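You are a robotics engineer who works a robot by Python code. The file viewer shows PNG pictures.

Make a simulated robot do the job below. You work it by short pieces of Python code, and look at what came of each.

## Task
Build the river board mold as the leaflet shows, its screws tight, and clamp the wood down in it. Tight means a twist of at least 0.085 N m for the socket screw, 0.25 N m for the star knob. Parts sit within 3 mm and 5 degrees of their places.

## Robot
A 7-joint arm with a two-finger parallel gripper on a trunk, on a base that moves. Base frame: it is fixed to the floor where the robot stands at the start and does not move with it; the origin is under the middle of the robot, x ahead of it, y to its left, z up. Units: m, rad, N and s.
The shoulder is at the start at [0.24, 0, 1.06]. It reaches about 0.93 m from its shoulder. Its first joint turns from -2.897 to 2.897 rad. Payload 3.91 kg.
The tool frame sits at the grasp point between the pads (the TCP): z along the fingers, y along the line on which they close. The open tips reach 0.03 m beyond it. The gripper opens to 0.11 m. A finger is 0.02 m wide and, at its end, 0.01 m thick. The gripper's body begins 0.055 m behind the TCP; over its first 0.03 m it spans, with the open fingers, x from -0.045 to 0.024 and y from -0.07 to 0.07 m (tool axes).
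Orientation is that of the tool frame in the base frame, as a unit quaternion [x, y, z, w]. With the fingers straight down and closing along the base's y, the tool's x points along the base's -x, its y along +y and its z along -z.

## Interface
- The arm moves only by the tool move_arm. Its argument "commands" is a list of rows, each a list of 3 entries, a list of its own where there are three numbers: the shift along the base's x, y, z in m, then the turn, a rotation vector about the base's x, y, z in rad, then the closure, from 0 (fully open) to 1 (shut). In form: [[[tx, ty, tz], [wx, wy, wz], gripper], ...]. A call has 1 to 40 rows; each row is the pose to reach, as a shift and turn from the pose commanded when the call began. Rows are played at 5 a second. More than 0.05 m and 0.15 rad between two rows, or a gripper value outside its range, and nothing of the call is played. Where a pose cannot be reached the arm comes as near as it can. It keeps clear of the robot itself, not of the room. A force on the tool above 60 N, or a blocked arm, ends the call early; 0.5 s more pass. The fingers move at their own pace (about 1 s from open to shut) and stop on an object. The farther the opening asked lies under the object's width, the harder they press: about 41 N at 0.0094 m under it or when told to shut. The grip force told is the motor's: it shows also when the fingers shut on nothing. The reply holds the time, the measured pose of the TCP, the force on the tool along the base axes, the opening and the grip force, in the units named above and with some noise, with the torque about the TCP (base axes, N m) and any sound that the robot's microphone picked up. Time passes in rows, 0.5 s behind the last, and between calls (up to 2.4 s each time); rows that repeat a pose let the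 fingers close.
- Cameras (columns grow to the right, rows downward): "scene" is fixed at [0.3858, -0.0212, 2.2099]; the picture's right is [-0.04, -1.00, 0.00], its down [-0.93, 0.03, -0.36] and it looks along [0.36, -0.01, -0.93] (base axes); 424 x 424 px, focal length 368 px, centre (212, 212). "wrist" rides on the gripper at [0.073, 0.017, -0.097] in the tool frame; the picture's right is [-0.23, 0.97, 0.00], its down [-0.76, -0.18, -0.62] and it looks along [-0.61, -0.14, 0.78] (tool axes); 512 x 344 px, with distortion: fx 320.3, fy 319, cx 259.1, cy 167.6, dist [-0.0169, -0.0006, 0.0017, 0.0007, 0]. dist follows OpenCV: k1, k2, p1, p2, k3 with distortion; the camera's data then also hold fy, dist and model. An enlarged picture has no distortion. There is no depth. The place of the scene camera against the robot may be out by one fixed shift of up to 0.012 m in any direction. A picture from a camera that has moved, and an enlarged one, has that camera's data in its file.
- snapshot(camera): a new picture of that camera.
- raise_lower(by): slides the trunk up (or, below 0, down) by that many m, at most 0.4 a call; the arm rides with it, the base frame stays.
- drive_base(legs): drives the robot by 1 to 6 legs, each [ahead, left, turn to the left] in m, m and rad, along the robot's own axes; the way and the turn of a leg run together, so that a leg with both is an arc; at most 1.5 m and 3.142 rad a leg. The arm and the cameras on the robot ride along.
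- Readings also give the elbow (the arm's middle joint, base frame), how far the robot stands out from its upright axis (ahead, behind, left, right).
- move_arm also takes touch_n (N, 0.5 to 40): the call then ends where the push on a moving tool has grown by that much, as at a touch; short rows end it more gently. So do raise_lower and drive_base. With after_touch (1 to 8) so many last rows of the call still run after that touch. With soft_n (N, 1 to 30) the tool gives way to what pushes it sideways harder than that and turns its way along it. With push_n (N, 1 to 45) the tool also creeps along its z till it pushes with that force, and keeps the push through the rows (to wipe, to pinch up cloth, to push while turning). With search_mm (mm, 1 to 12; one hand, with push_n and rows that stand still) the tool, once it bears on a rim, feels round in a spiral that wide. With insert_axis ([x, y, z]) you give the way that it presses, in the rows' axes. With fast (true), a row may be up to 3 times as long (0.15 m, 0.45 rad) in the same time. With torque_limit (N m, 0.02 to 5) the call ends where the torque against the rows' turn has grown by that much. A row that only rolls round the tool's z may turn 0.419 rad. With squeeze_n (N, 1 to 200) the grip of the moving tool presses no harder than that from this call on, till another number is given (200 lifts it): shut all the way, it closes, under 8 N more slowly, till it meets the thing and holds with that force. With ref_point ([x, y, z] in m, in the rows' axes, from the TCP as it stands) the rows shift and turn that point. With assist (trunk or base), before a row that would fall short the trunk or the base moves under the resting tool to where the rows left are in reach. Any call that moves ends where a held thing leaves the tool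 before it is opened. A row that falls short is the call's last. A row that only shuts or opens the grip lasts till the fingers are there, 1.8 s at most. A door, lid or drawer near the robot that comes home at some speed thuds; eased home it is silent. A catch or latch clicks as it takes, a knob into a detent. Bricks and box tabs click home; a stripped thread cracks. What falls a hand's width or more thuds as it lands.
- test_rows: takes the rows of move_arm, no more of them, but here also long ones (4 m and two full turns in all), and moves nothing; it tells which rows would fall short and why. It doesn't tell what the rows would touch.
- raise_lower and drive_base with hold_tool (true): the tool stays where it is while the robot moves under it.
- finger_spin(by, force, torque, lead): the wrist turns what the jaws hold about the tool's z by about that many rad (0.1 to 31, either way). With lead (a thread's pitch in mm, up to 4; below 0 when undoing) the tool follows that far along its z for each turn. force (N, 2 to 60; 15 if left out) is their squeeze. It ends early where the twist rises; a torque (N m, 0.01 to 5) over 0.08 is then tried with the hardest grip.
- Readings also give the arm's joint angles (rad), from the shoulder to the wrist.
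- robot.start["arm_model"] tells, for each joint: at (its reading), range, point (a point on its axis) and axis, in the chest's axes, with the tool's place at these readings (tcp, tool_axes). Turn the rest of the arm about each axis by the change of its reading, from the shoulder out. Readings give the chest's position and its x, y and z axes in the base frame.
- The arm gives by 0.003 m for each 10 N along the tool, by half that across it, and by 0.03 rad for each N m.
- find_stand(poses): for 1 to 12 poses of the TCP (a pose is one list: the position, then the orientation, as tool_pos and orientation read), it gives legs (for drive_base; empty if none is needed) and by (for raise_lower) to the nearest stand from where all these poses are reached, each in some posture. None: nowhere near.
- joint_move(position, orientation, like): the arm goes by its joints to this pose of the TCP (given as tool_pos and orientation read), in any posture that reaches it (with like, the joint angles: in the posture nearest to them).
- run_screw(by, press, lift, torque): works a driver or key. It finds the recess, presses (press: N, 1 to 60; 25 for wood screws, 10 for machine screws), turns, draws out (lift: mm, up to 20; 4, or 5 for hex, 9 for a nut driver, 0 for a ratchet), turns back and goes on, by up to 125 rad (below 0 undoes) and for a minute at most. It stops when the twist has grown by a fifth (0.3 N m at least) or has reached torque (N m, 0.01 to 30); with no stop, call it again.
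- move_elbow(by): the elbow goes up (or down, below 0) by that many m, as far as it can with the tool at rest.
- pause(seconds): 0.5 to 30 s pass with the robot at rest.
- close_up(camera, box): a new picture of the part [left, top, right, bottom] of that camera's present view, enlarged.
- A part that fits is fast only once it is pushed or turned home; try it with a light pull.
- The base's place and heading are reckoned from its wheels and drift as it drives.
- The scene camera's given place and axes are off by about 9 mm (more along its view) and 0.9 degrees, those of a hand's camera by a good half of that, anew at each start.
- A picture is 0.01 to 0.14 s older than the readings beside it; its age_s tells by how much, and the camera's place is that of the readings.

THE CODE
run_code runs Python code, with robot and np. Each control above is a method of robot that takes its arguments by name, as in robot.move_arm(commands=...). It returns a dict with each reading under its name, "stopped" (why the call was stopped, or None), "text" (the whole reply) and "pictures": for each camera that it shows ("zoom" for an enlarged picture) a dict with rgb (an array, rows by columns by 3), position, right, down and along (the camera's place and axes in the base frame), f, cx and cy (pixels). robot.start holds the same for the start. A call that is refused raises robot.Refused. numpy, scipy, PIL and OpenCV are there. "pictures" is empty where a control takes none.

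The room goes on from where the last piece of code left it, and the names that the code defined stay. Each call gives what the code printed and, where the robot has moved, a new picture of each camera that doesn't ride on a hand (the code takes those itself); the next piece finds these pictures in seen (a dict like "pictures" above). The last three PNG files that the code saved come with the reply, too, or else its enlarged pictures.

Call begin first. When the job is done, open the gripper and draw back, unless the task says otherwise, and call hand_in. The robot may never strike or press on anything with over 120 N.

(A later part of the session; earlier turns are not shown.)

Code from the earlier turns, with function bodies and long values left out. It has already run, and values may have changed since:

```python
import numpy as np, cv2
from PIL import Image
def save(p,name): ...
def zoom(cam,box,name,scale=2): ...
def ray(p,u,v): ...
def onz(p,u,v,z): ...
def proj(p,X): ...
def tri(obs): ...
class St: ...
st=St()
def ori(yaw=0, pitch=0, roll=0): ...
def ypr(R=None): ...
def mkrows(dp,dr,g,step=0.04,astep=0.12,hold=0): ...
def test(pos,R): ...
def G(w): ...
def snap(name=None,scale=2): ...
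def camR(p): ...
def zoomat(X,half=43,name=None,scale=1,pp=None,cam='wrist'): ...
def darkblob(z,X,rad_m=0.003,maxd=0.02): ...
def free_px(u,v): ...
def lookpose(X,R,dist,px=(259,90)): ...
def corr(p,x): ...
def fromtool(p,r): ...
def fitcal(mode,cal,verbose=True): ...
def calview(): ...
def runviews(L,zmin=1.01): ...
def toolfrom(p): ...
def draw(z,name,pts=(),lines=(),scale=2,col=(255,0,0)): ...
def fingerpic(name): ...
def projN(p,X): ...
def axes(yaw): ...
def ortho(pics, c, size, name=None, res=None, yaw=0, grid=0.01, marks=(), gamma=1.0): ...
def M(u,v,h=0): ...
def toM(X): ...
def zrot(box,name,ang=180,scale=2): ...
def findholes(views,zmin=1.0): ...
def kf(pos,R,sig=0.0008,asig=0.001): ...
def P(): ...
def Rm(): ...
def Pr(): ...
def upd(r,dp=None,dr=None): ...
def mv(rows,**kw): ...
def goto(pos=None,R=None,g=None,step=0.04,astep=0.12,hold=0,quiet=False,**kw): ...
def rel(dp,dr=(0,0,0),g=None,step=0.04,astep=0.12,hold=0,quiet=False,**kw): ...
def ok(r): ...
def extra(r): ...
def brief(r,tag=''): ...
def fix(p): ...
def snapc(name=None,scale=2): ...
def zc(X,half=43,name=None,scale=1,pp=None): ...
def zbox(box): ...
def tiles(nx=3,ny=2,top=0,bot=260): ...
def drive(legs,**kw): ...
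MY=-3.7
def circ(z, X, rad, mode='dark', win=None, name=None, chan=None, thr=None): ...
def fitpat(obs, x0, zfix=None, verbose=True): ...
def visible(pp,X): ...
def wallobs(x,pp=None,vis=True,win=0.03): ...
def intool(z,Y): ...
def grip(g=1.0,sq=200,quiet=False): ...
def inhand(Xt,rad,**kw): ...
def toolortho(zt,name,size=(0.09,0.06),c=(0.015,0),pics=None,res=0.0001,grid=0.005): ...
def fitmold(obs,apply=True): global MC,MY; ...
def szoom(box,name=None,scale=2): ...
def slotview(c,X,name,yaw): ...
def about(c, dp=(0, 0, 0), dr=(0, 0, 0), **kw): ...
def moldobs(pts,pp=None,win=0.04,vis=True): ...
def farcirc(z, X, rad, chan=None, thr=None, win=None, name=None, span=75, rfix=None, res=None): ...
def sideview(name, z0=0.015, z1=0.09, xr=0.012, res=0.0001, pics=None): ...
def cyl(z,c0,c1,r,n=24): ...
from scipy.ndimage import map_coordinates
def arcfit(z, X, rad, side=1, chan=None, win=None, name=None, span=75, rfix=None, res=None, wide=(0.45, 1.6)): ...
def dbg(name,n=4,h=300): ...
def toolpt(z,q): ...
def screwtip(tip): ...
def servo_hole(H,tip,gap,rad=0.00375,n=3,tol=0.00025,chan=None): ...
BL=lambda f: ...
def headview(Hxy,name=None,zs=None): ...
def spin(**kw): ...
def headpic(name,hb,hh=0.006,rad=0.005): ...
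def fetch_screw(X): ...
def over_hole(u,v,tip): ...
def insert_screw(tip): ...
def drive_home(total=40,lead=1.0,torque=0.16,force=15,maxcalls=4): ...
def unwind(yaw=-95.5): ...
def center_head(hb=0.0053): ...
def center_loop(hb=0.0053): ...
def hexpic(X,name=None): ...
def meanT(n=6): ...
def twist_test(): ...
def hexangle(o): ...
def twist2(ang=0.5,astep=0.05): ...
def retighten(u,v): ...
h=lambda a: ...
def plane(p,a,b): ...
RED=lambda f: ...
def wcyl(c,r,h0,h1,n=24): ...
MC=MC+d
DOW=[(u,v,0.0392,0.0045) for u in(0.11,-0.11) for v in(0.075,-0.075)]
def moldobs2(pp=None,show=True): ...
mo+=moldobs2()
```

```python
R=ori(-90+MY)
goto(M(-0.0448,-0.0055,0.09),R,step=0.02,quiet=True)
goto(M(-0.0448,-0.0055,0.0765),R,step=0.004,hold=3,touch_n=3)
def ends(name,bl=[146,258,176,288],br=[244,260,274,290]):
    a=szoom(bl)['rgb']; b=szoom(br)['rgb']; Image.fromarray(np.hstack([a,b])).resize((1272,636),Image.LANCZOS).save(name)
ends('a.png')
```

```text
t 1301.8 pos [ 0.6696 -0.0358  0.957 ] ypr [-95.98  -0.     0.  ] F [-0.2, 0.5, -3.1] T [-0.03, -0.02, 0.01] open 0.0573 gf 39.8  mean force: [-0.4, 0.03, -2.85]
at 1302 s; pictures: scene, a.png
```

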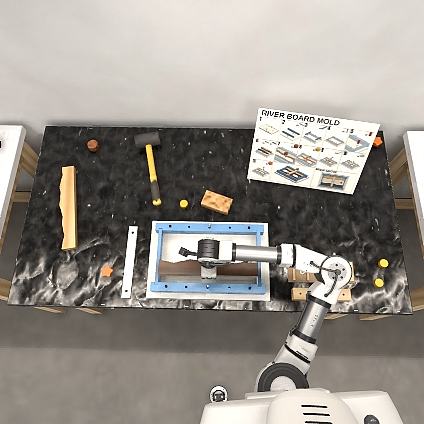

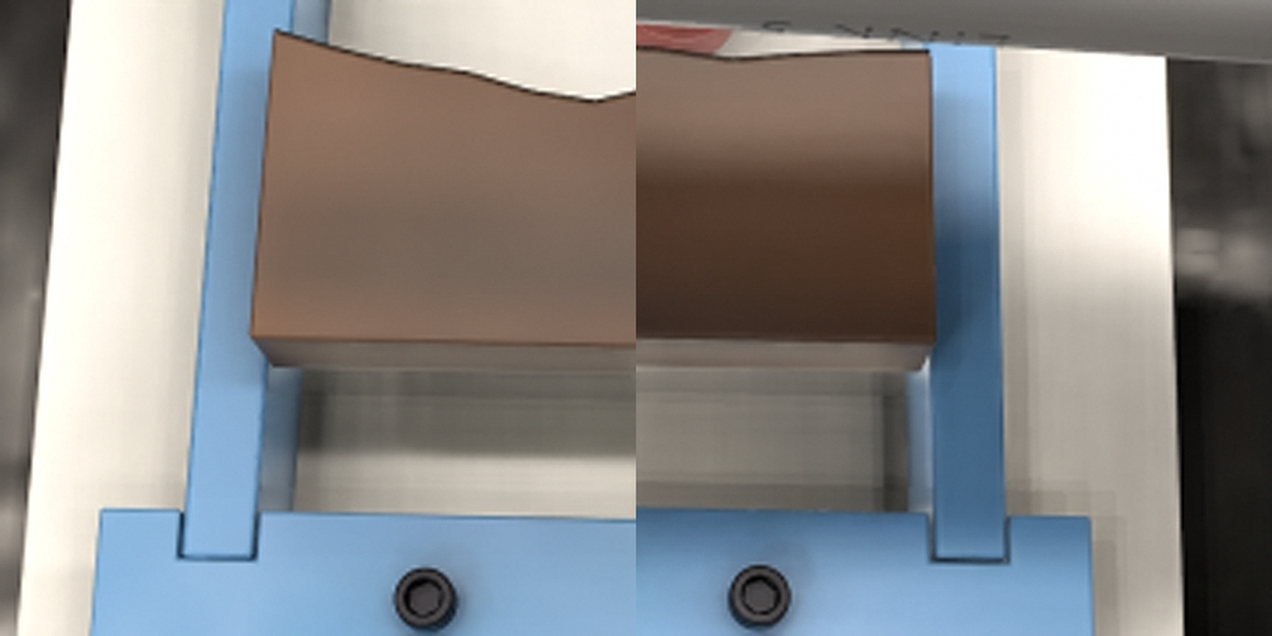

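```python
r=rel([0,0,-0.035],step=0.003,hold=2,touch_n=4)
if ok(r): r=rel([0,0,-0.010],step=0.001,hold=2,touch_n=4)
r=upd(robot.pause(seconds=0.6)); brief(r)
if P()[2]<0.917:
    grip(G(0.064))
    rel([0,0,0.05],step=0.01,hold=2,touch_n=5)
ends('a.png'); snapc('b.png')
```

```text
t 1304.8 pos [ 0.6696 -0.0361  0.9215] ypr [-95.98  -0.     0.  ] F [0.7, 0.2, -2.8] T [-0.02, -0.08, 0.01] open 0.0573 gf 39.7  mean force: [-0.25, -0.17, -2.99]
 t 1307.3 pos [ 0.6696 -0.0363  0.9145] ypr [-96.    -0.09   0.08] F [-0.7, 0.4, -2.4] T [0.04, -0.02, -0.01] open 0.0573 gf 39.2 STOP stopped in row 10: the force on the tool changed by as much as was asked; the commanded pose now lies on the row's line, as far along as the tool got
 t 1307.9 pos [ 0.6696 -0.0363  0.9146] ypr [-95.84  -0.09   0.08] F [-0.4, -0.9, -2.4] T [0.01, 0.03, 0.02] open 0.0573 gf 39.3  mean force: [-0.07, -0.17, -2.15]
 t 1309.0 pos [ 0.6696 -0.0363  0.9146] ypr [-95.84  -0.09   0.08] F [0.3, -0.2, -0.3] T [0.01, 0.01, 0.02] open 0.0639 gf 0.0  mean force: [0.13, -0.2, -0.52]
 t 1311.6 pos [ 0.6693 -0.0358  0.9643] ypr [-95.84  -0.09   0.08] F [-0.2, 0.0, 0.2] T [-0.02, -0.04, -0.01] open 0.0639 gf 0.1  mean force: [-0.11, -0.16, 0.13]
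at 1312 s; pictures: scene, a.png, b.png
```

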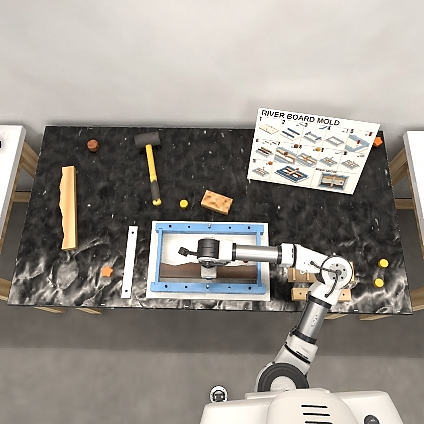

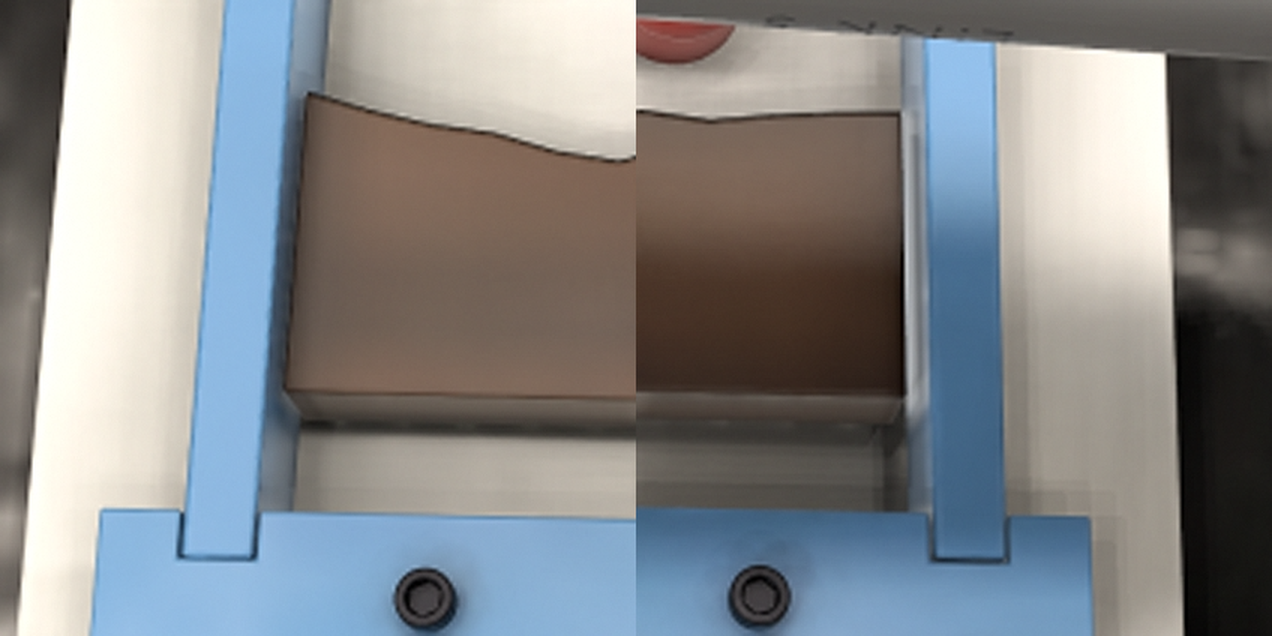

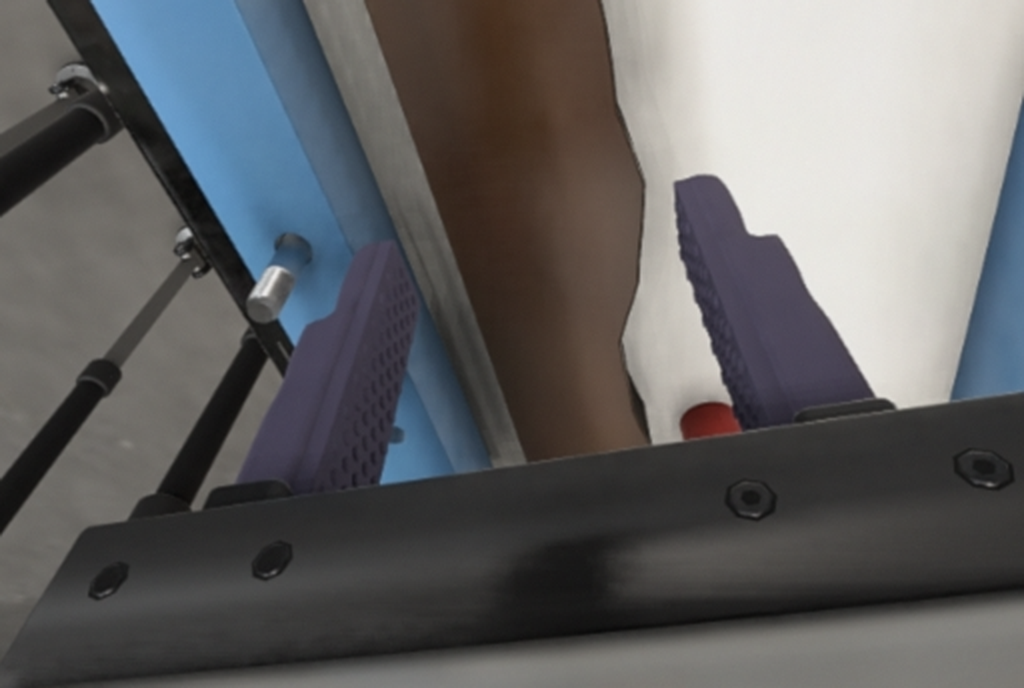

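```python
eu,ev=axes(MY)
goto(M(0.008,-0.005,0.085),g=1.0,step=0.02,hold=4,quiet=True)
r=goto(M(0.008,-0.005,0.040),step=0.01,hold=1,touch_n=4)
if ok(r):
    r=rel(-0.042*eu,step=0.002,hold=2,touch_n=7); print(toM(P()))
    rel(0.008*eu,step=0.004,quiet=True); rel([0,0,0.12],step=0.02)
ends('a.png')
```

```text
t 1315.4 pos [ 0.722  -0.041   0.9203] ypr [-95.97  -0.1   -0.05] F [0.5, 0.1, 0.9] T [0.0, 0.02, -0.01] open 0.0 gf 32.2  
 t 1320.3 pos [ 0.6853 -0.0367  0.9214] ypr [-96.    -0.18   0.32] F [1.4, 0.1, 0.2] T [-0.04, -0.07, 0.04] open 0.0 gf 31.8 STOP stopped in row 22: the force on the tool changed by as much as was asked; the commanded pose now lies on the row's line, as far along as the tool got
[-0.0287 -0.0046  0.0409]
 t 1322.7 pos [ 0.6933 -0.0383  1.0418] ypr [-96.    -0.17   0.15] F [-0.3, 0.1, -0.5] T [-0.02, 0.01, 0.02] open 0.0 gf 31.9
at 1323 s; pictures: scene, a.png
```

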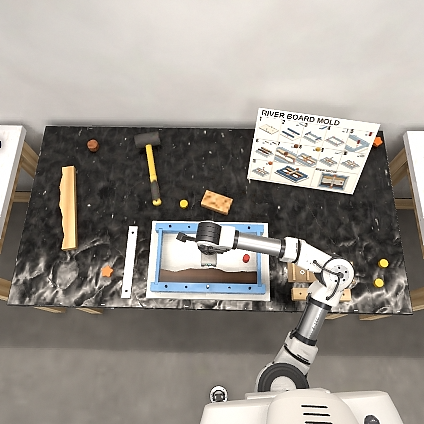

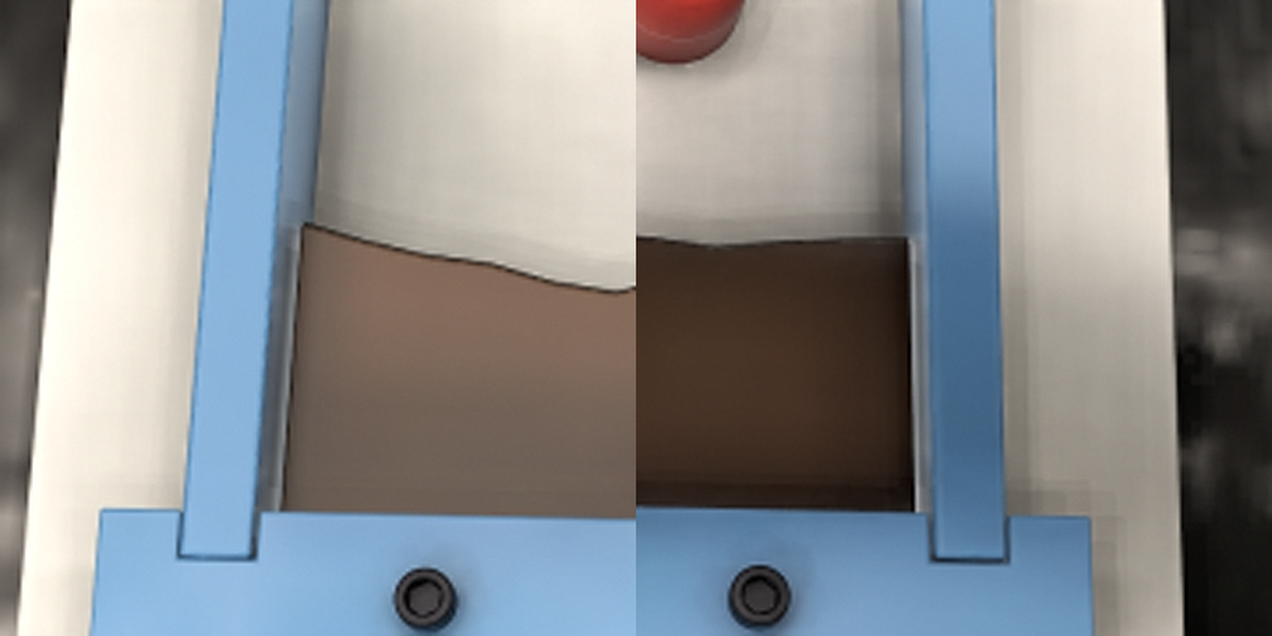

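```python
goto([0.72,-0.1,1.08],ori(-60),g=0,quiet=True)
drive([[0.075,0.40,0.01]])
goto([0.80,0.51,1.09],ori(3),hold=3)
pA=snapc('a.png'); tA=tiles()
goto([0.96,0.52,1.09],ori(3),hold=3)
pB=snapc(); tB=tiles()
ortho([pA]+tA,[0.94,0.515,0.885],(0.14,0.44),'b.png',yaw=-87,grid=0.02,res=0.0004)
ortho([pB]+tB,[0.94,0.515,0.885],(0.14,0.44),'c.png',yaw=-87,grid=0.02,res=0.0004)
```

```text
t 1328.3 pos [0.7964 0.2997 1.0795] ypr [-60.    -0.06   0.1 ] F [0.0, 0.5, -0.1] T [0.02, -0.02, 0.0] open 0.1094 gf 0.0  
base [0.1253, 0.2041, -0.019] chest [0.2644, 0.2025, 1.0604] elbow [0.6324, -0.0073, 1.1839]
 t 1331.6 pos [0.7991 0.5102 1.0898] ypr [ 2.79 -0.19 -0.28] F [0.0, -0.1, 0.5] T [-0.01, -0.01, 0.01] open 0.1094 gf 0.0  mean force: [-0.14, 0.14, -0.02]
 t 1333.4 pos [0.9612 0.5198 1.0903] ypr [3.1  0.04 0.07] F [-0.9, -0.5, -0.4] T [-0.02, 0.0, -0.02] open 0.1094 gf 0.0  mean force: [0.64, -0.34, 0.25]
at 1333 s; pictures: scene, a.png, b.png, c.png
```

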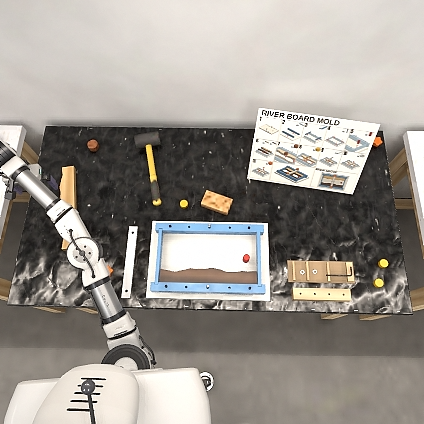

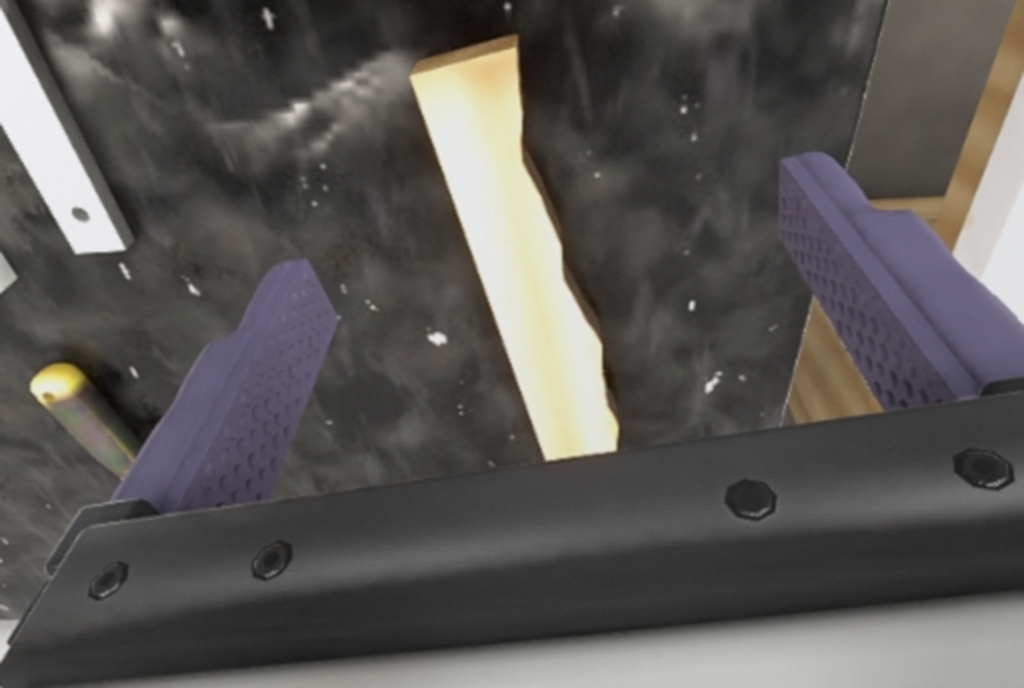

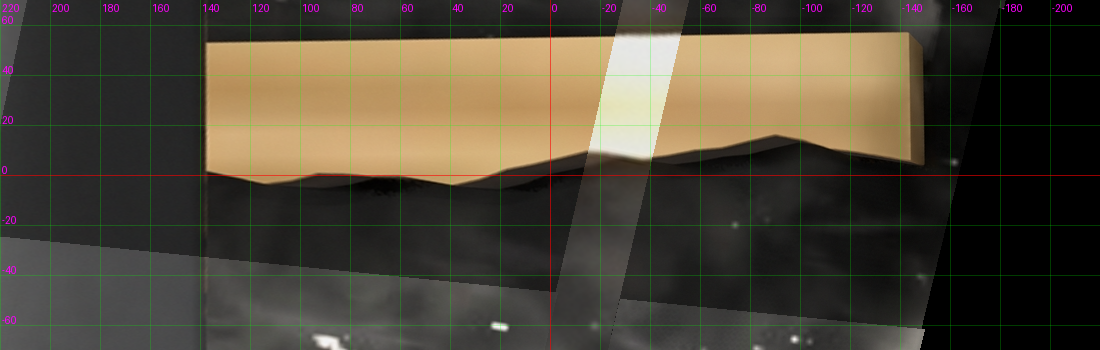

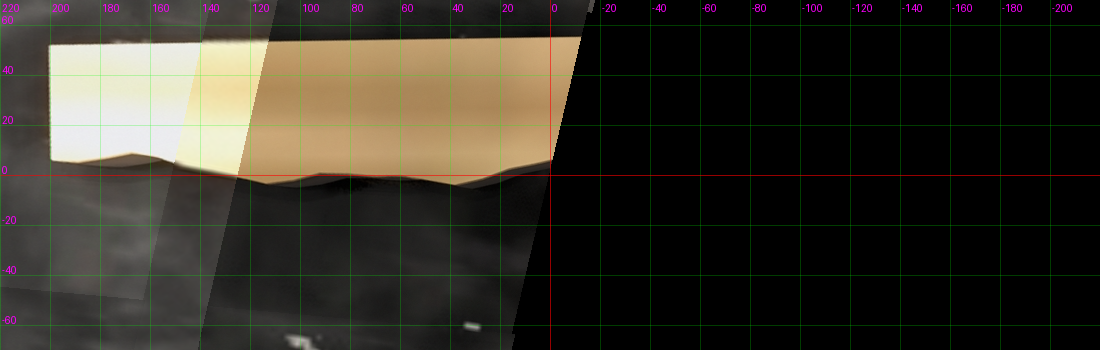

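```python
eu0,ev0=axes(-87); s0=np.array([0.94,0.515,0.885])+0.0548*eu0+0.035*ev0
eu,ev=axes(-86.18); gc=s0-0.0293*eu
goto([0.93,0.49,1.05],quiet=True); unwind(-176.18)
goto([gc[0],gc[1],0.95],ori(-176.18),g=G(0.08),hold=3)
r=goto([gc[0],gc[1],0.894],step=0.015,hold=2,touch_n=5)
toolortho(0.009,'b.png',size=(0.09,0.08),c=(0.005,0),res=0.00015,grid=0.005)
```

```text
t 1340.8 pos [0.9755 0.4909 0.9498] ypr [-176.08   -0.06   -0.12] F [-0.1, 0.1, 0.5] T [0.01, 0.02, -0.02] open 0.0792 gf 0.0  mean force: [0.56, -0.09, 0.05]
 t 1343.7 pos [0.9757 0.4914 0.8941] ypr [-176.04   -0.09   -0.16] F [0.0, 0.5, 0.3] T [-0.02, -0.03, 0.0] open 0.0792 gf 0.1  mean force: [0.02, -0.16, 0.11]
at 1344 s; pictures: scene, b.png
```

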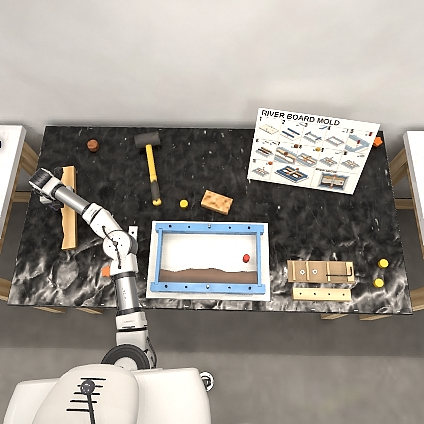

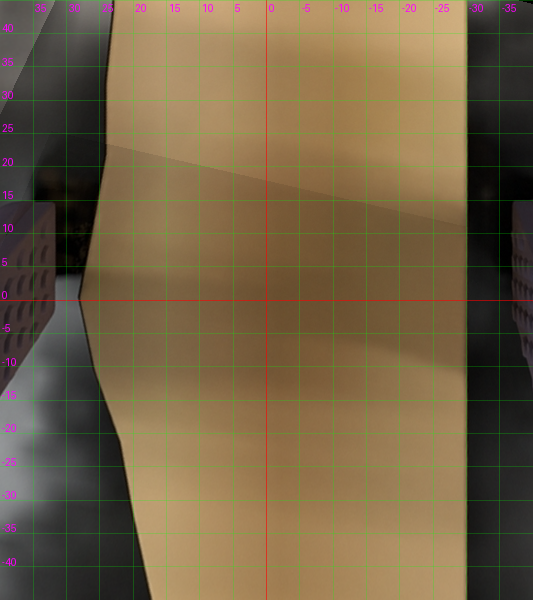

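```python
rel(Rm().apply([0,0.001,0])*[1,1,0],hold=1,quiet=True)
grip(1.0,12); grip(1.0,200)
rel([0,0,0.02],step=0.005,hold=3)
rel([0,0,0.115],step=0.02,hold=1,quiet=True)
goto([0.84,0.30,1.03],ori(-140),step=0.025,astep=0.08,quiet=True)
goto(M(0.0,0.10,0.145),ori(-90+MY),step=0.025,astep=0.08,hold=3); mo=moldobs2()
goto(M(0.0,-0.01,0.14),step=0.025,hold=3); mo+=moldobs2()
fitmold(mo); dbg('a.png',8,140)
toolortho(0.009,'b.png',size=(0.09,0.08),c=(0.005,0),res=0.00015,grid=0.005)
```

```text
t 1346.7 pos [0.9763 0.4905 0.8945] ypr [-176.02   -0.11   -0.24] F [-0.1, 0.7, -0.3] T [-0.06, 0.01, 0.02] open 0.0583 gf 10.9  mean force: [0.2, 0.03, 0.11]
 t 1347.4 pos [0.9764 0.4906 0.8946] ypr [-176.01   -0.11   -0.23] F [-1.3, 0.3, 0.3] T [0.03, 0.02, -0.01] open 0.0581 gf 39.8  mean force: [-0.15, 0.07, 0.13]
 t 1348.9 pos [0.976  0.4904 0.9145] ypr [-176.     -0.12   -0.23] F [0.7, 0.0, -2.0] T [0.04, -0.02, 0.02] open 0.0583 gf 39.7  mean force: [-0.01, -0.48, -3.03]
 t 1355.8 pos [0.7245 0.0645 1.025 ] ypr [-96.06  -0.12   0.11] F [0.0, 0.4, -2.3] T [0.04, 0.01, 0.01] open 0.0577 gf 38.7  mean force: [-0.58, -0.58, -3.12]
(0.11, 0.075) [17.82 10.4 ] 9.0 0.156 X; (-0.11, 0.075) [-2.99 -6.59] 9.1 0.029 ; (-0.11, 0.145) [-2.31 -6.59] 9.6 0.018 ; 
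 t 1357.5 pos [ 0.7138 -0.0452  1.0203] ypr [-96.06  -0.14   0.11] F [0.2, -0.3, -3.1] T [0.03, 0.0, -0.02] open 0.0577 gf 39.1  mean force: [-0.15, -0.08, -2.66]
(0.11, -0.075) [-2.63 -7.2 ] 9.0 0.023 ; (0.11, -0.145) [  4.88 -21.39] 9.6 0.267 X; (-0.11, -0.075) [ -8.1  -18.76] 9.1 0.19 X; 
mold [ 0.7109 -0.0417 -6.1441] shift [-3.4 -6.5] res [-0.39  0.1   0.15  0.05  0.23 -0.15 -0.03]
at 1358 s; pictures: scene, a.png, b.png
```

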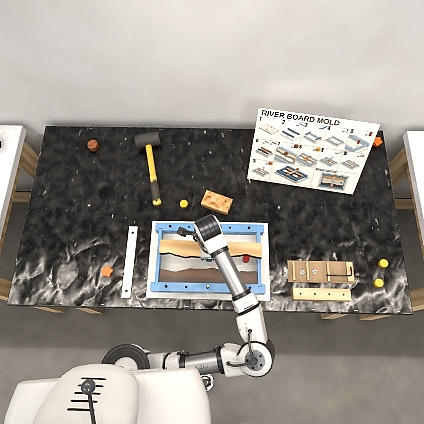

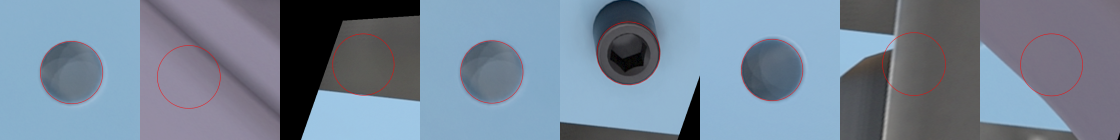

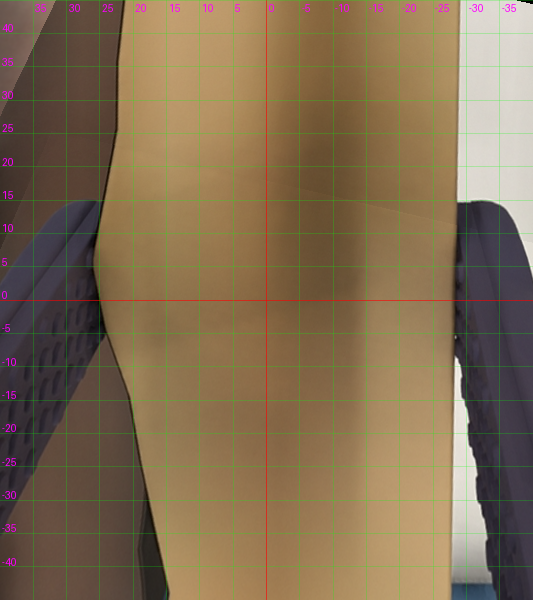

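```python
snapc('a.png')
szoom([145,215,275,300],'b.png')
o=toolortho(0.017,'c.png',size=(0.11,0.08),c=(0.005,0),res=0.00015,grid=0.005)
print(st.r['text'])
```

```text
time_s: 1357.5
tool_pos: [0.7147, -0.0454, 1.0198]
orientation: [0.744, 0.669, 0.002, 0.0]
contact_force: [0.2, -0.3, -3.1]
mean force: [-0.15, -0.08, -2.66]
torque: [0.03, 0.0, -0.02]
opening: 0.0577
gripper_force: 39.1
joint angles: [1.632, 1.815, -1.285, 1.963, -1.232, 1.73, -1.084]
elbow: [0.3725, -0.1463, 1.1579]
joints allow a turn about the tool's z of: [1.047, -1.92]
trunk travel left (down, up): [-0.576, 0.107]
robot x, y, heading: [0.1254, 0.2044, -0.019]
stands out: [0.65, 0.34, 0.34, 0.419]
chest position: [0.2661, 0.2039, 1.0616]
chest axes: [[0.9999, -0.0139, -0.0002], [0.0139, 0.9999, 0.0001], [0.0002, -0.0001, 1.0]]
at 1358 s; pictures: a.png, b.png, c.png
```

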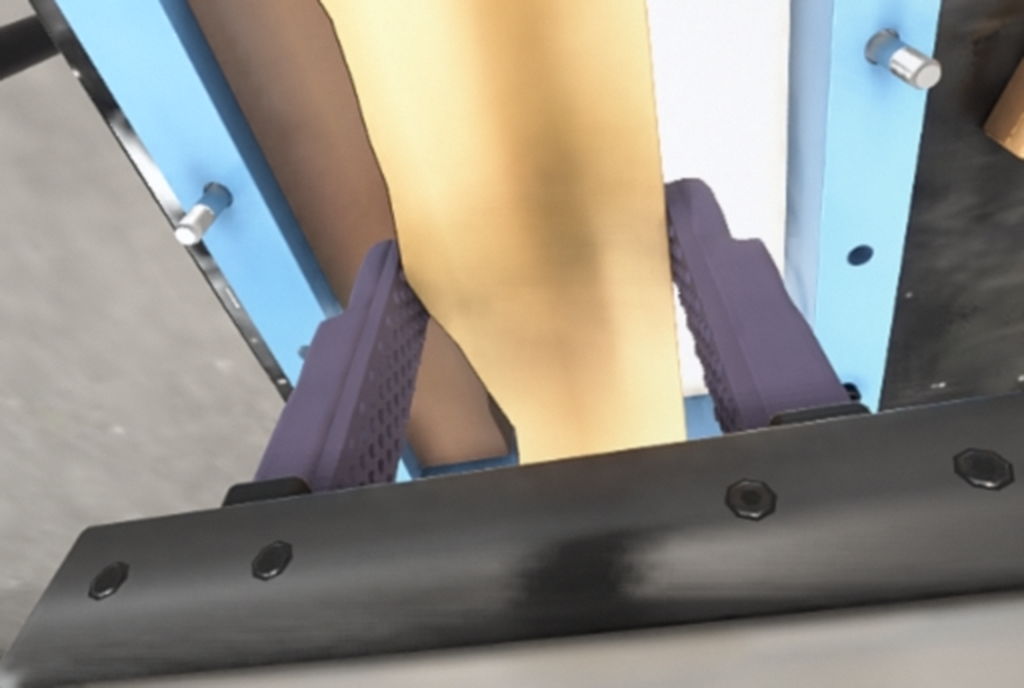

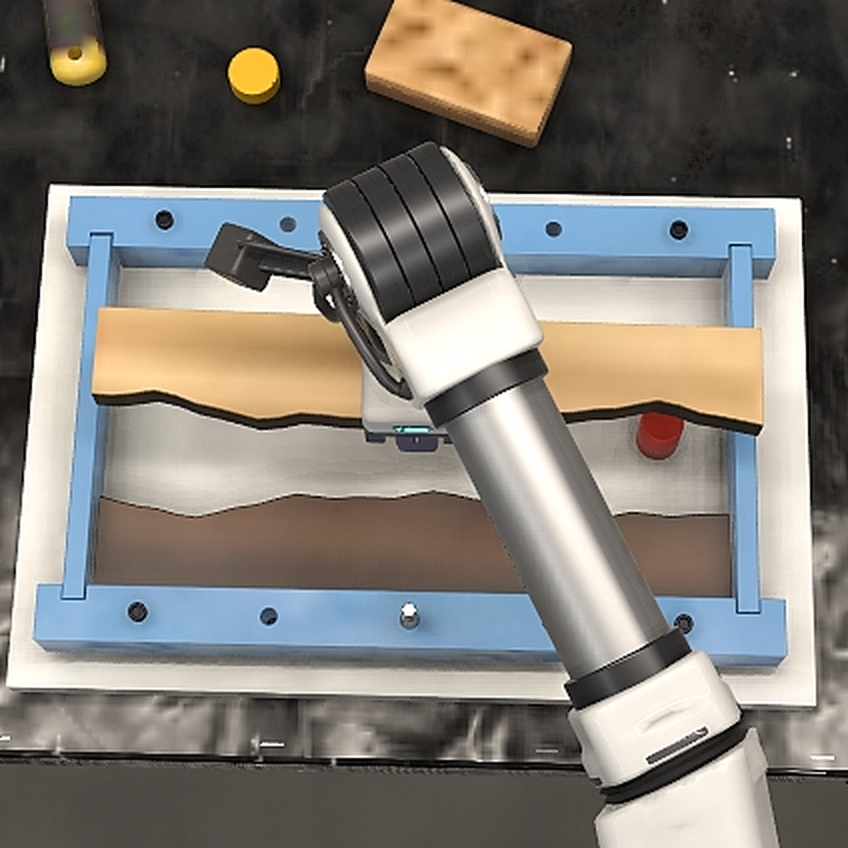

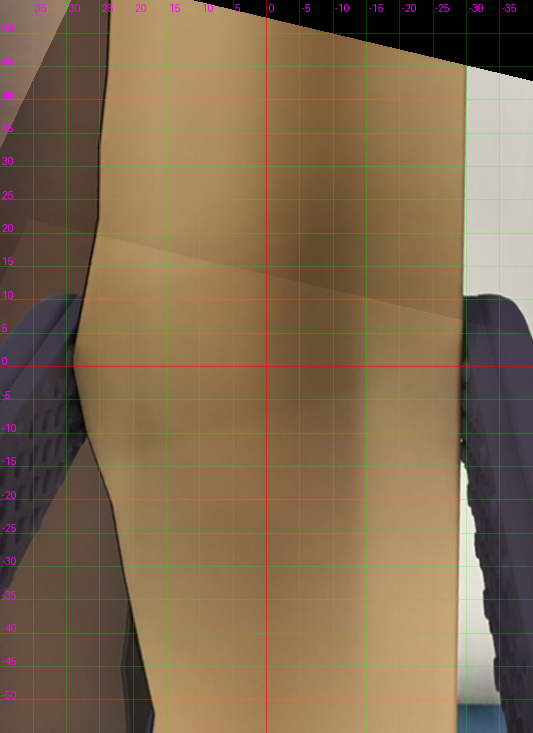

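```python
R=ori(-90+MY+0.76)
goto(M(0.0437,0.0047,0.9675-MC[2]),R,step=0.018)
ends('a.png',[148,225,178,255],[243,227,273,257])
o=toolortho(0.017,'c.png',size=(0.06,0.08),c=(0.005,0),res=0.00015,grid=0.005)
```

```text
t 1358.8 pos [ 0.7547 -0.0421  0.9675] ypr [-95.44   0.11   0.03] F [0.3, -0.8, -2.8] T [-0.04, 0.04, -0.03] open 0.0578 gf 39.5
at 1359 s; pictures: scene, a.png, c.png
```

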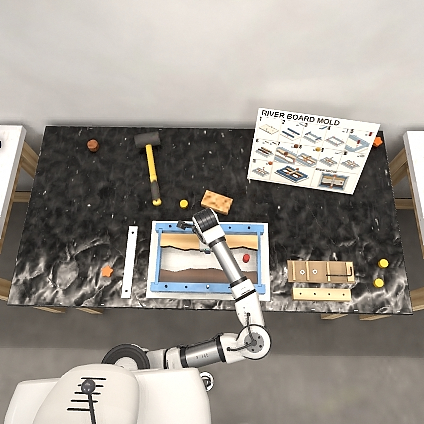

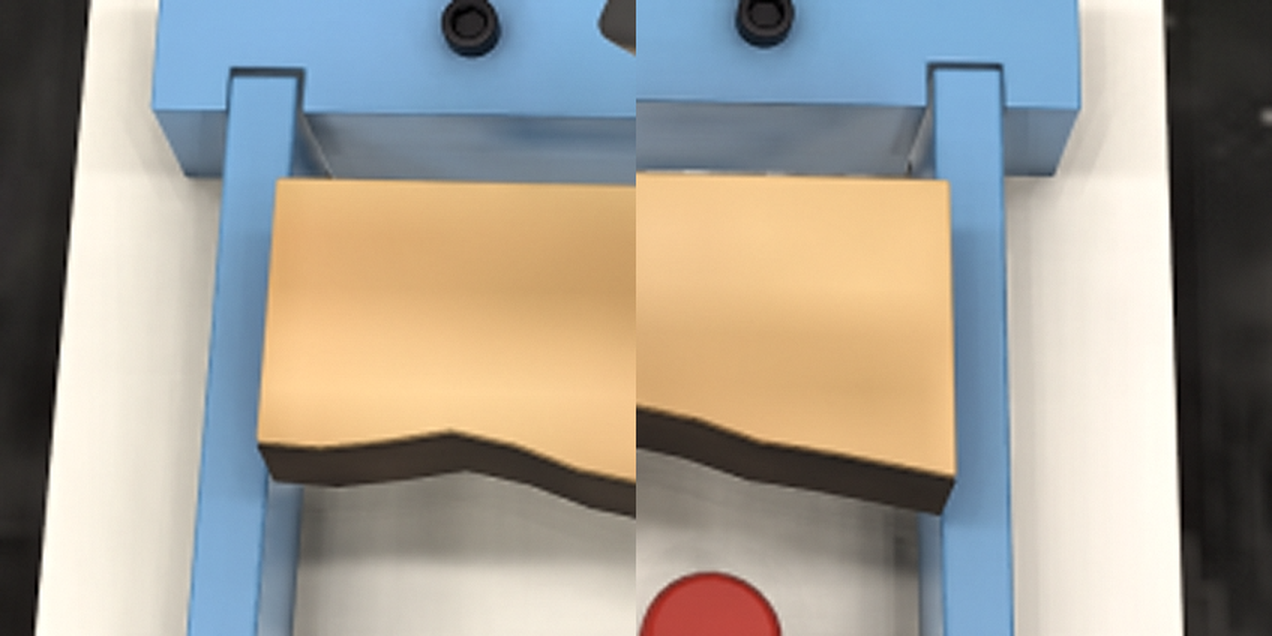

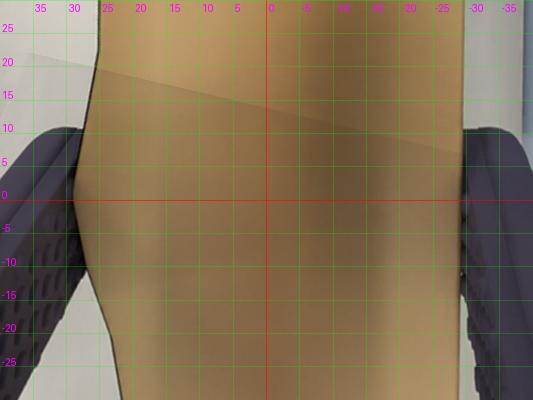

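```python
eu,ev=axes(MY)
r=rel(0.0002*ev+[0,0,-0.038],step=0.004,hold=1,touch_n=4)
if ok(r): r=rel([0,0,-0.011],step=0.001,hold=2,touch_n=4)
r=upd(robot.pause(seconds=0.6)); brief(r)
if P()[2]<0.926:
    grip(G(0.065))
    rel([0,0,0.045],step=0.01,hold=1,touch_n=5)
    goto(M(-0.008,0.004,0.088),ori(-90+MY),g=1.0,step=0.02,hold=4,quiet=True)
    r=goto(M(-0.008,0.004,0.040),step=0.01,hold=1,touch_n=4)
    if ok(r):
        r=rel(0.042*eu,step=0.002,hold=2,touch_n=7); print(toM(P()))
        rel(-0.008*eu,step=0.004,quiet=True); rel([0,0,0.12],step=0.02)
ends('a.png',[148,225,178,255],[243,227,273,257])
```

```text
t 1361.3 pos [ 0.7546 -0.0423  0.9297] ypr [-95.49   0.22   0.01] F [-0.6, 0.0, -3.0] T [0.04, 0.03, -0.03] open 0.0578 gf 38.8  
 t 1364.1 pos [ 0.7559 -0.0417  0.9199] ypr [-95.59   0.33  -0.15] F [-0.6, 0.3, -2.2] T [-0.18, -0.02, 0.03] open 0.0578 gf 39.1 STOP stopped in row 11: the force on the tool changed by as much as was asked; the commanded pose now lies on the row's line, as far along as the tool got
 t 1364.7 pos [ 0.756  -0.0417  0.92  ] ypr [-95.59   0.33  -0.15] F [0.7, -1.3, -2.8] T [-0.15, 0.02, 0.03] open 0.0578 gf 39.3  mean force: [0.17, 0.19, -1.87]
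 t 1365.8 pos [ 0.756  -0.0417  0.92  ] ypr [-95.59   0.33  -0.15] F [-0.6, -0.4, 0.3] T [-0.01, 0.01, -0.01] open 0.0648 gf 0.1  mean force: [0.1, -0.14, -0.46]
 t 1368.1 pos [ 0.7544 -0.0415  0.966 ] ypr [-95.59   0.33  -0.15] F [0.0, -0.5, -0.8] T [-0.03, 0.03, 0.02] open 0.0648 gf 0.1  
 t 1372.1 pos [ 0.7035 -0.0367  0.9208] ypr [-96.    -0.16   0.15] F [0.1, -1.3, -0.3] T [0.01, -0.03, 0.02] open 0.0001 gf 30.2  
 t 1376.8 pos [ 0.7391 -0.0411  0.9211] ypr [-96.    -0.47  -0.35] F [-2.7, 0.1, -0.8] T [0.01, 0.05, -0.03] open 0.0001 gf 29.4 STOP stopped in row 21: the force on the tool changed by as much as was asked; the commanded pose now lies on the row's line, as far along as the tool got
[0.0279 0.0036 0.0406]
 t 1379.2 pos [ 0.7315 -0.041   1.0412] ypr [-96.03  -0.39  -0.14] F [0.2, 0.2, -1.4] T [0.03, 0.01, 0.01] open 0.0001 gf 29.9
at 1379 s; pictures: scene, a.png
```

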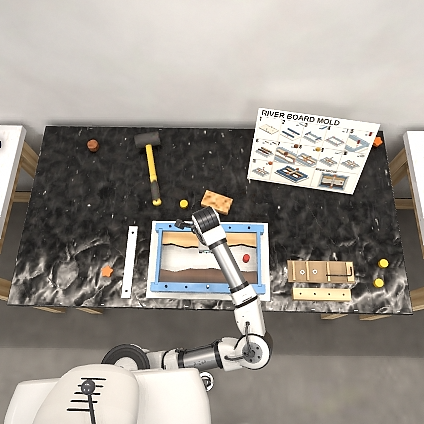

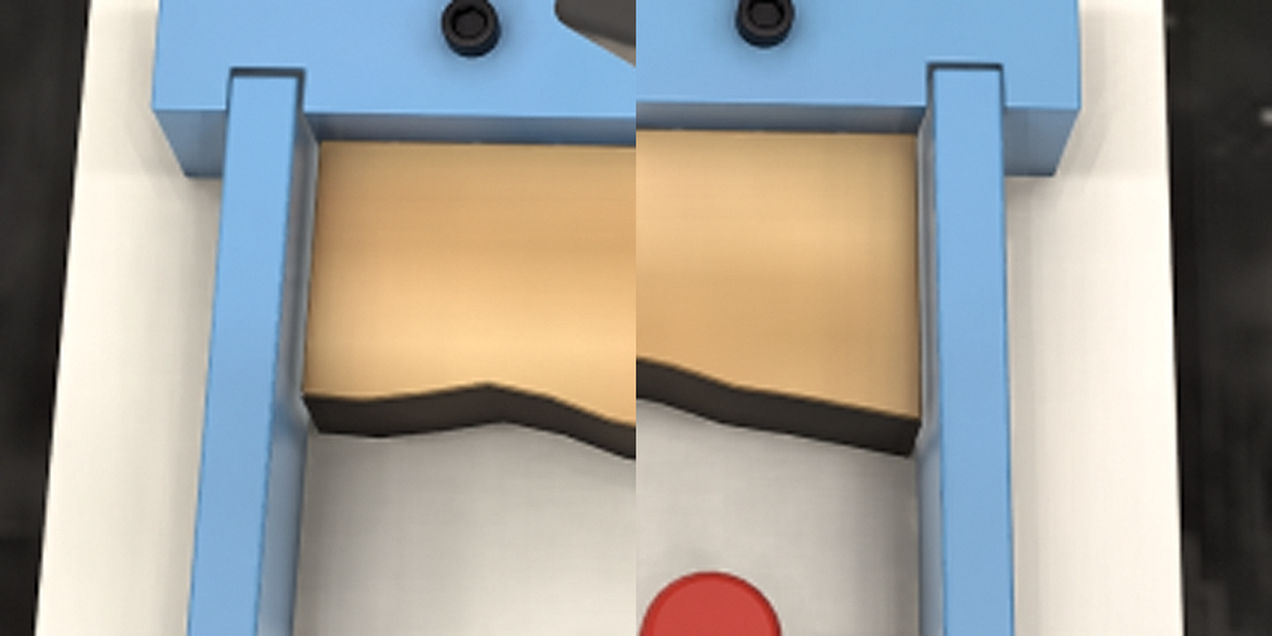

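```python
goto([0.80,0.15,1.08],ori(-140),g=0,quiet=True)
drive([[0.09,0.19,0]])
CK=M(0.474,0.493,0.004); print(CK)
R=ori(-186,-25); T=CK+[0,0,0.0]-0.09*R.apply([0,0,1]); print(test(T,R)); print(test(CK,R))
goto([1.0,0.39,1.05],ori(-186,-10),quiet=True)
goto(T,R,hold=3)
pp=snapc('a.png'); z=zc(CK,70,pp=pp); ortho(z,CK,(0.07,0.07),'b.png',yaw=0,grid=0.005,res=0.0001)
```

```text
t 1383.4 pos [0.8942 0.3304 1.0798] ypr [-140.12    0.4     0.1 ] F [0.8, 0.2, 0.3] T [0.01, -0.02, -0.02] open 0.1102 gf 0.0  
base [0.218, 0.3913, -0.019] chest [0.3591, 0.3857, 1.0592] elbow [0.6244, 0.1012, 1.2157]
[1.235  0.3977 0.8845]
every row is in reach
every row is in reach
 t 1387.2 pos [1.1965 0.4017 0.9663] ypr [174.05 -24.94   0.18] F [0.1, -0.5, 0.5] T [0.02, 0.0, 0.01] open 0.1102 gf 0.0  mean force: [0.9, 0.13, -0.71]
at 1387 s; pictures: scene, a.png, b.png
```

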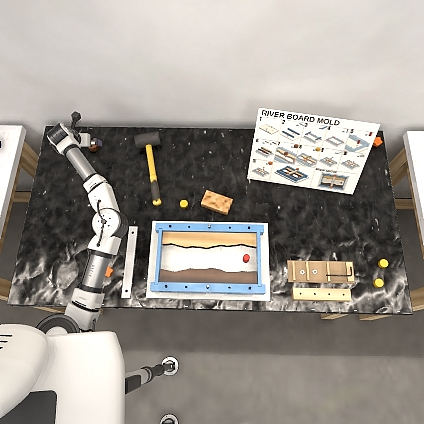

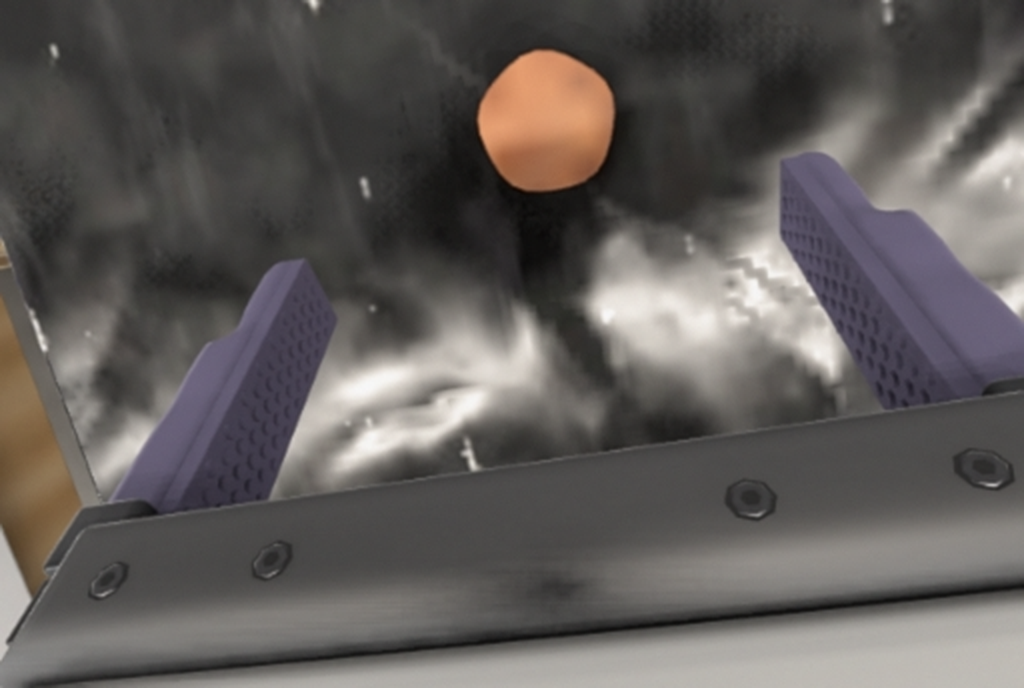

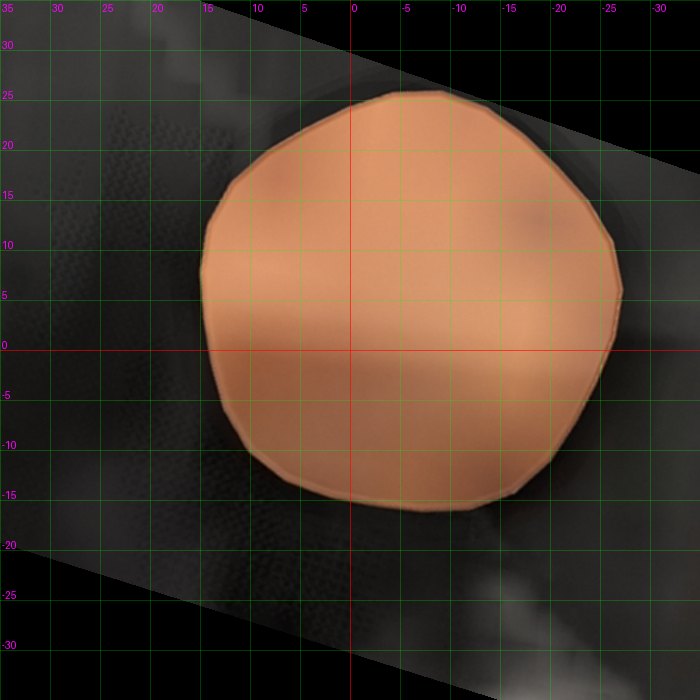

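```python
def outline(z,X,chan,r0=0.014,r1=0.028,win=0.07,yaw=0):
    o=ortho(z,X,(win,win),res=0.0001,yaw=yaw).astype(float); g=cv2.GaussianBlur(chan(o),(0,0),1.5); H=o.shape[0]; c=np.array([H/2,H/2]); an=np.radians(np.arange(0,360,2))
    for it in range(3):
        rs=[]
        for a in an:  # a: from +u toward +v
            rr=np.arange(r0*1e4,r1*1e4,0.5); s=map_coordinates(g,[c[1]-rr*np.cos(a),c[0]-rr*np.sin(a)],order=1,mode='nearest'); d=-(s[6:]-s[:-6]); rs.append(rr[d.argmax()+3])
        rs=np.array(rs); c=c-2*np.array([np.mean(rs*np.sin(an)),np.mean(rs*np.cos(an))])
    eu,ev=axes(yaw); return np.array(X)+(H/2-c[1])*1e-4*eu+(H/2-c[0])*1e-4*ev,rs*0.1
def four(rs,n=9):
    F=np.fft.rfft(rs)/len(rs); return [(k,round(float(abs(F[k])*(2 if k else 1)),2),round(float((-np.degrees(np.angle(F[k]))/max(k,1))%(360/max(k,1))),1)) for k in range(n)]
RB=lambda f:f[...,0]-f[...,2]
CK=CK+[0.0045,-0.0055,0]; z=zc(CK,70); CK,rs=outline(z,CK,RB); print(CK,four(rs)); CKrs=rs
for yaw in range(-30,31,6):
    a=np.radians(np.arange(0,360,2)); pts=np.c_[rs*np.cos(a),rs*np.sin(a)]; eu,ev=axes(yaw); pv=pts@ev[:2]; pu=pts@eu[:2]
    print(yaw,round(pv.max(),1),round(pv.min(),1),round(pu[pv.argmax()],1),round(pu[pv.argmin()],1))
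```

```text
[1.2395 0.392  0.8845] [(0, 20.9, 0.0), (1, 0.0, 211.8), (2, 0.0, 132.0), (3, 0.02, 28.3), (4, 0.01, 72.7), (5, 0.57, 63.2), (6, 0.01, 26.0), (7, 0.01, 43.7), (8, 0.01, 22.2)]
-30 21.4 -20.4 1.5 -1.4
-24 21.5 -20.4 -0.8 2.1
-18 21.5 -20.7 1.5 2.9
-12 21.2 -21.0 3.0 1.5
-6 20.9 -21.2 1.5 3.0
0 20.7 -21.4 2.9 1.5
6 20.4 -21.5 1.4 -0.0
12 20.4 -21.4 -1.4 0.0
18 20.6 -21.4 -2.9 -0.7
24 20.9 -21.3 -2.9 -2.2
30 21.1 -20.9 -0.7 -4.4
at 1387 s; pictures: 1236_zoom.png
```

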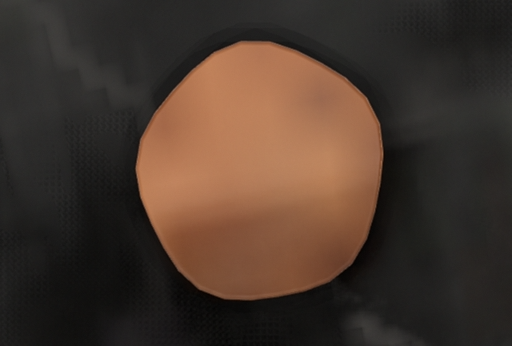

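```python
R=ori(-188.8,-25); cpt=np.array([0,0,0.022]); ax=R.apply([0,0,1])
T=np.r_[CK[:2],0.877]+0.002*axes(-8.8)[0]-R.apply(cpt)
goto(T-0.045*ax,R,g=G(0.065),step=0.02,hold=2)
z=zc(CK,90); CK2,rs=outline(z,CK,RB); print(CK2,four(rs,6))
T=T+(CK2-CK)*[1,1,0]
r=goto(T,R,step=0.01,hold=2,touch_n=4)
if ok(r):
    grip(1.0,7); grip(1.0,20)
    z=zc(CK2,120); CK3,rs=outline(z,CK2,RB); ck=intool(z,CK3); print(ck,four(rs,6))
    rel([0,0,0.02],step=0.005,quiet=True); rel([-0.06,0,0.10],step=0.02,hold=2)
    pp=snapc('a.png'); z=zc(toolpt(pp,ck),120); C4,rs=outline(z,toolpt(z,ck),RB); print(intool(z,C4),four(rs,6))
```

```text
t 1388.1 pos [1.2143 0.3958 0.9379] ypr [171.19 -24.87  -0.05] F [-1.1, -0.4, -0.3] T [0.01, 0.01, 0.03] open 0.0656 gf 0.0  mean force: [0.7, -0.01, -0.62]
[1.2384 0.3934 0.8845] [(0, 20.94, 0.0), (1, 0.0, 114.6), (2, 0.01, 148.6), (3, 0.02, 29.9), (4, 0.01, 74.4), (5, 0.57, 63.0)]
 t 1390.5 pos [1.2312 0.3942 0.8968] ypr [171.22 -25.01  -0.05] F [0.1, -0.1, -0.3] T [0.0, -0.01, 0.03] open 0.0656 gf 0.0  mean force: [0.48, -0.2, -0.12]
 t 1393.1 pos [1.2312 0.3939 0.8966] ypr [171.19 -25.04  -0.1 ] F [-0.1, -0.7, -0.5] T [0.01, 0.01, 0.01] open 0.0417 gf 5.6  mean force: [0.04, 0.11, -0.05]
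 t 1393.8 pos [1.2312 0.3939 0.8966] ypr [171.19 -25.04  -0.1 ] F [-0.4, -0.5, 0.1] T [0.0, -0.02, 0.01] open 0.041 gf 18.6  mean force: [0.1, 0.17, 0.19]
[ 0.001  -0.      0.0141] [(0, 21.02, 0.0), (1, 0.0, 13.7), (2, 0.08, 176.3), (3, 0.04, 12.2), (4, 0.05, 41.6), (5, 0.54, 63.5)]
 t 1396.8 pos [1.1714 0.3943 1.0164] ypr [171.17 -25.05  -0.12] F [0.6, -0.3, -0.6] T [0.02, -0.01, 0.04] open 0.041 gf 18.5  mean force: [-0.26, -0.09, -0.01]
[ 0.0011 -0.      0.0141] [(0, 20.94, 0.0), (1, 0.0, 231.4), (2, 0.08, 173.1), (3, 0.04, 43.7), (4, 0.03, 41.5), (5, 0.56, 63.8)]
at 1397 s; pictures: scene, a.png
```

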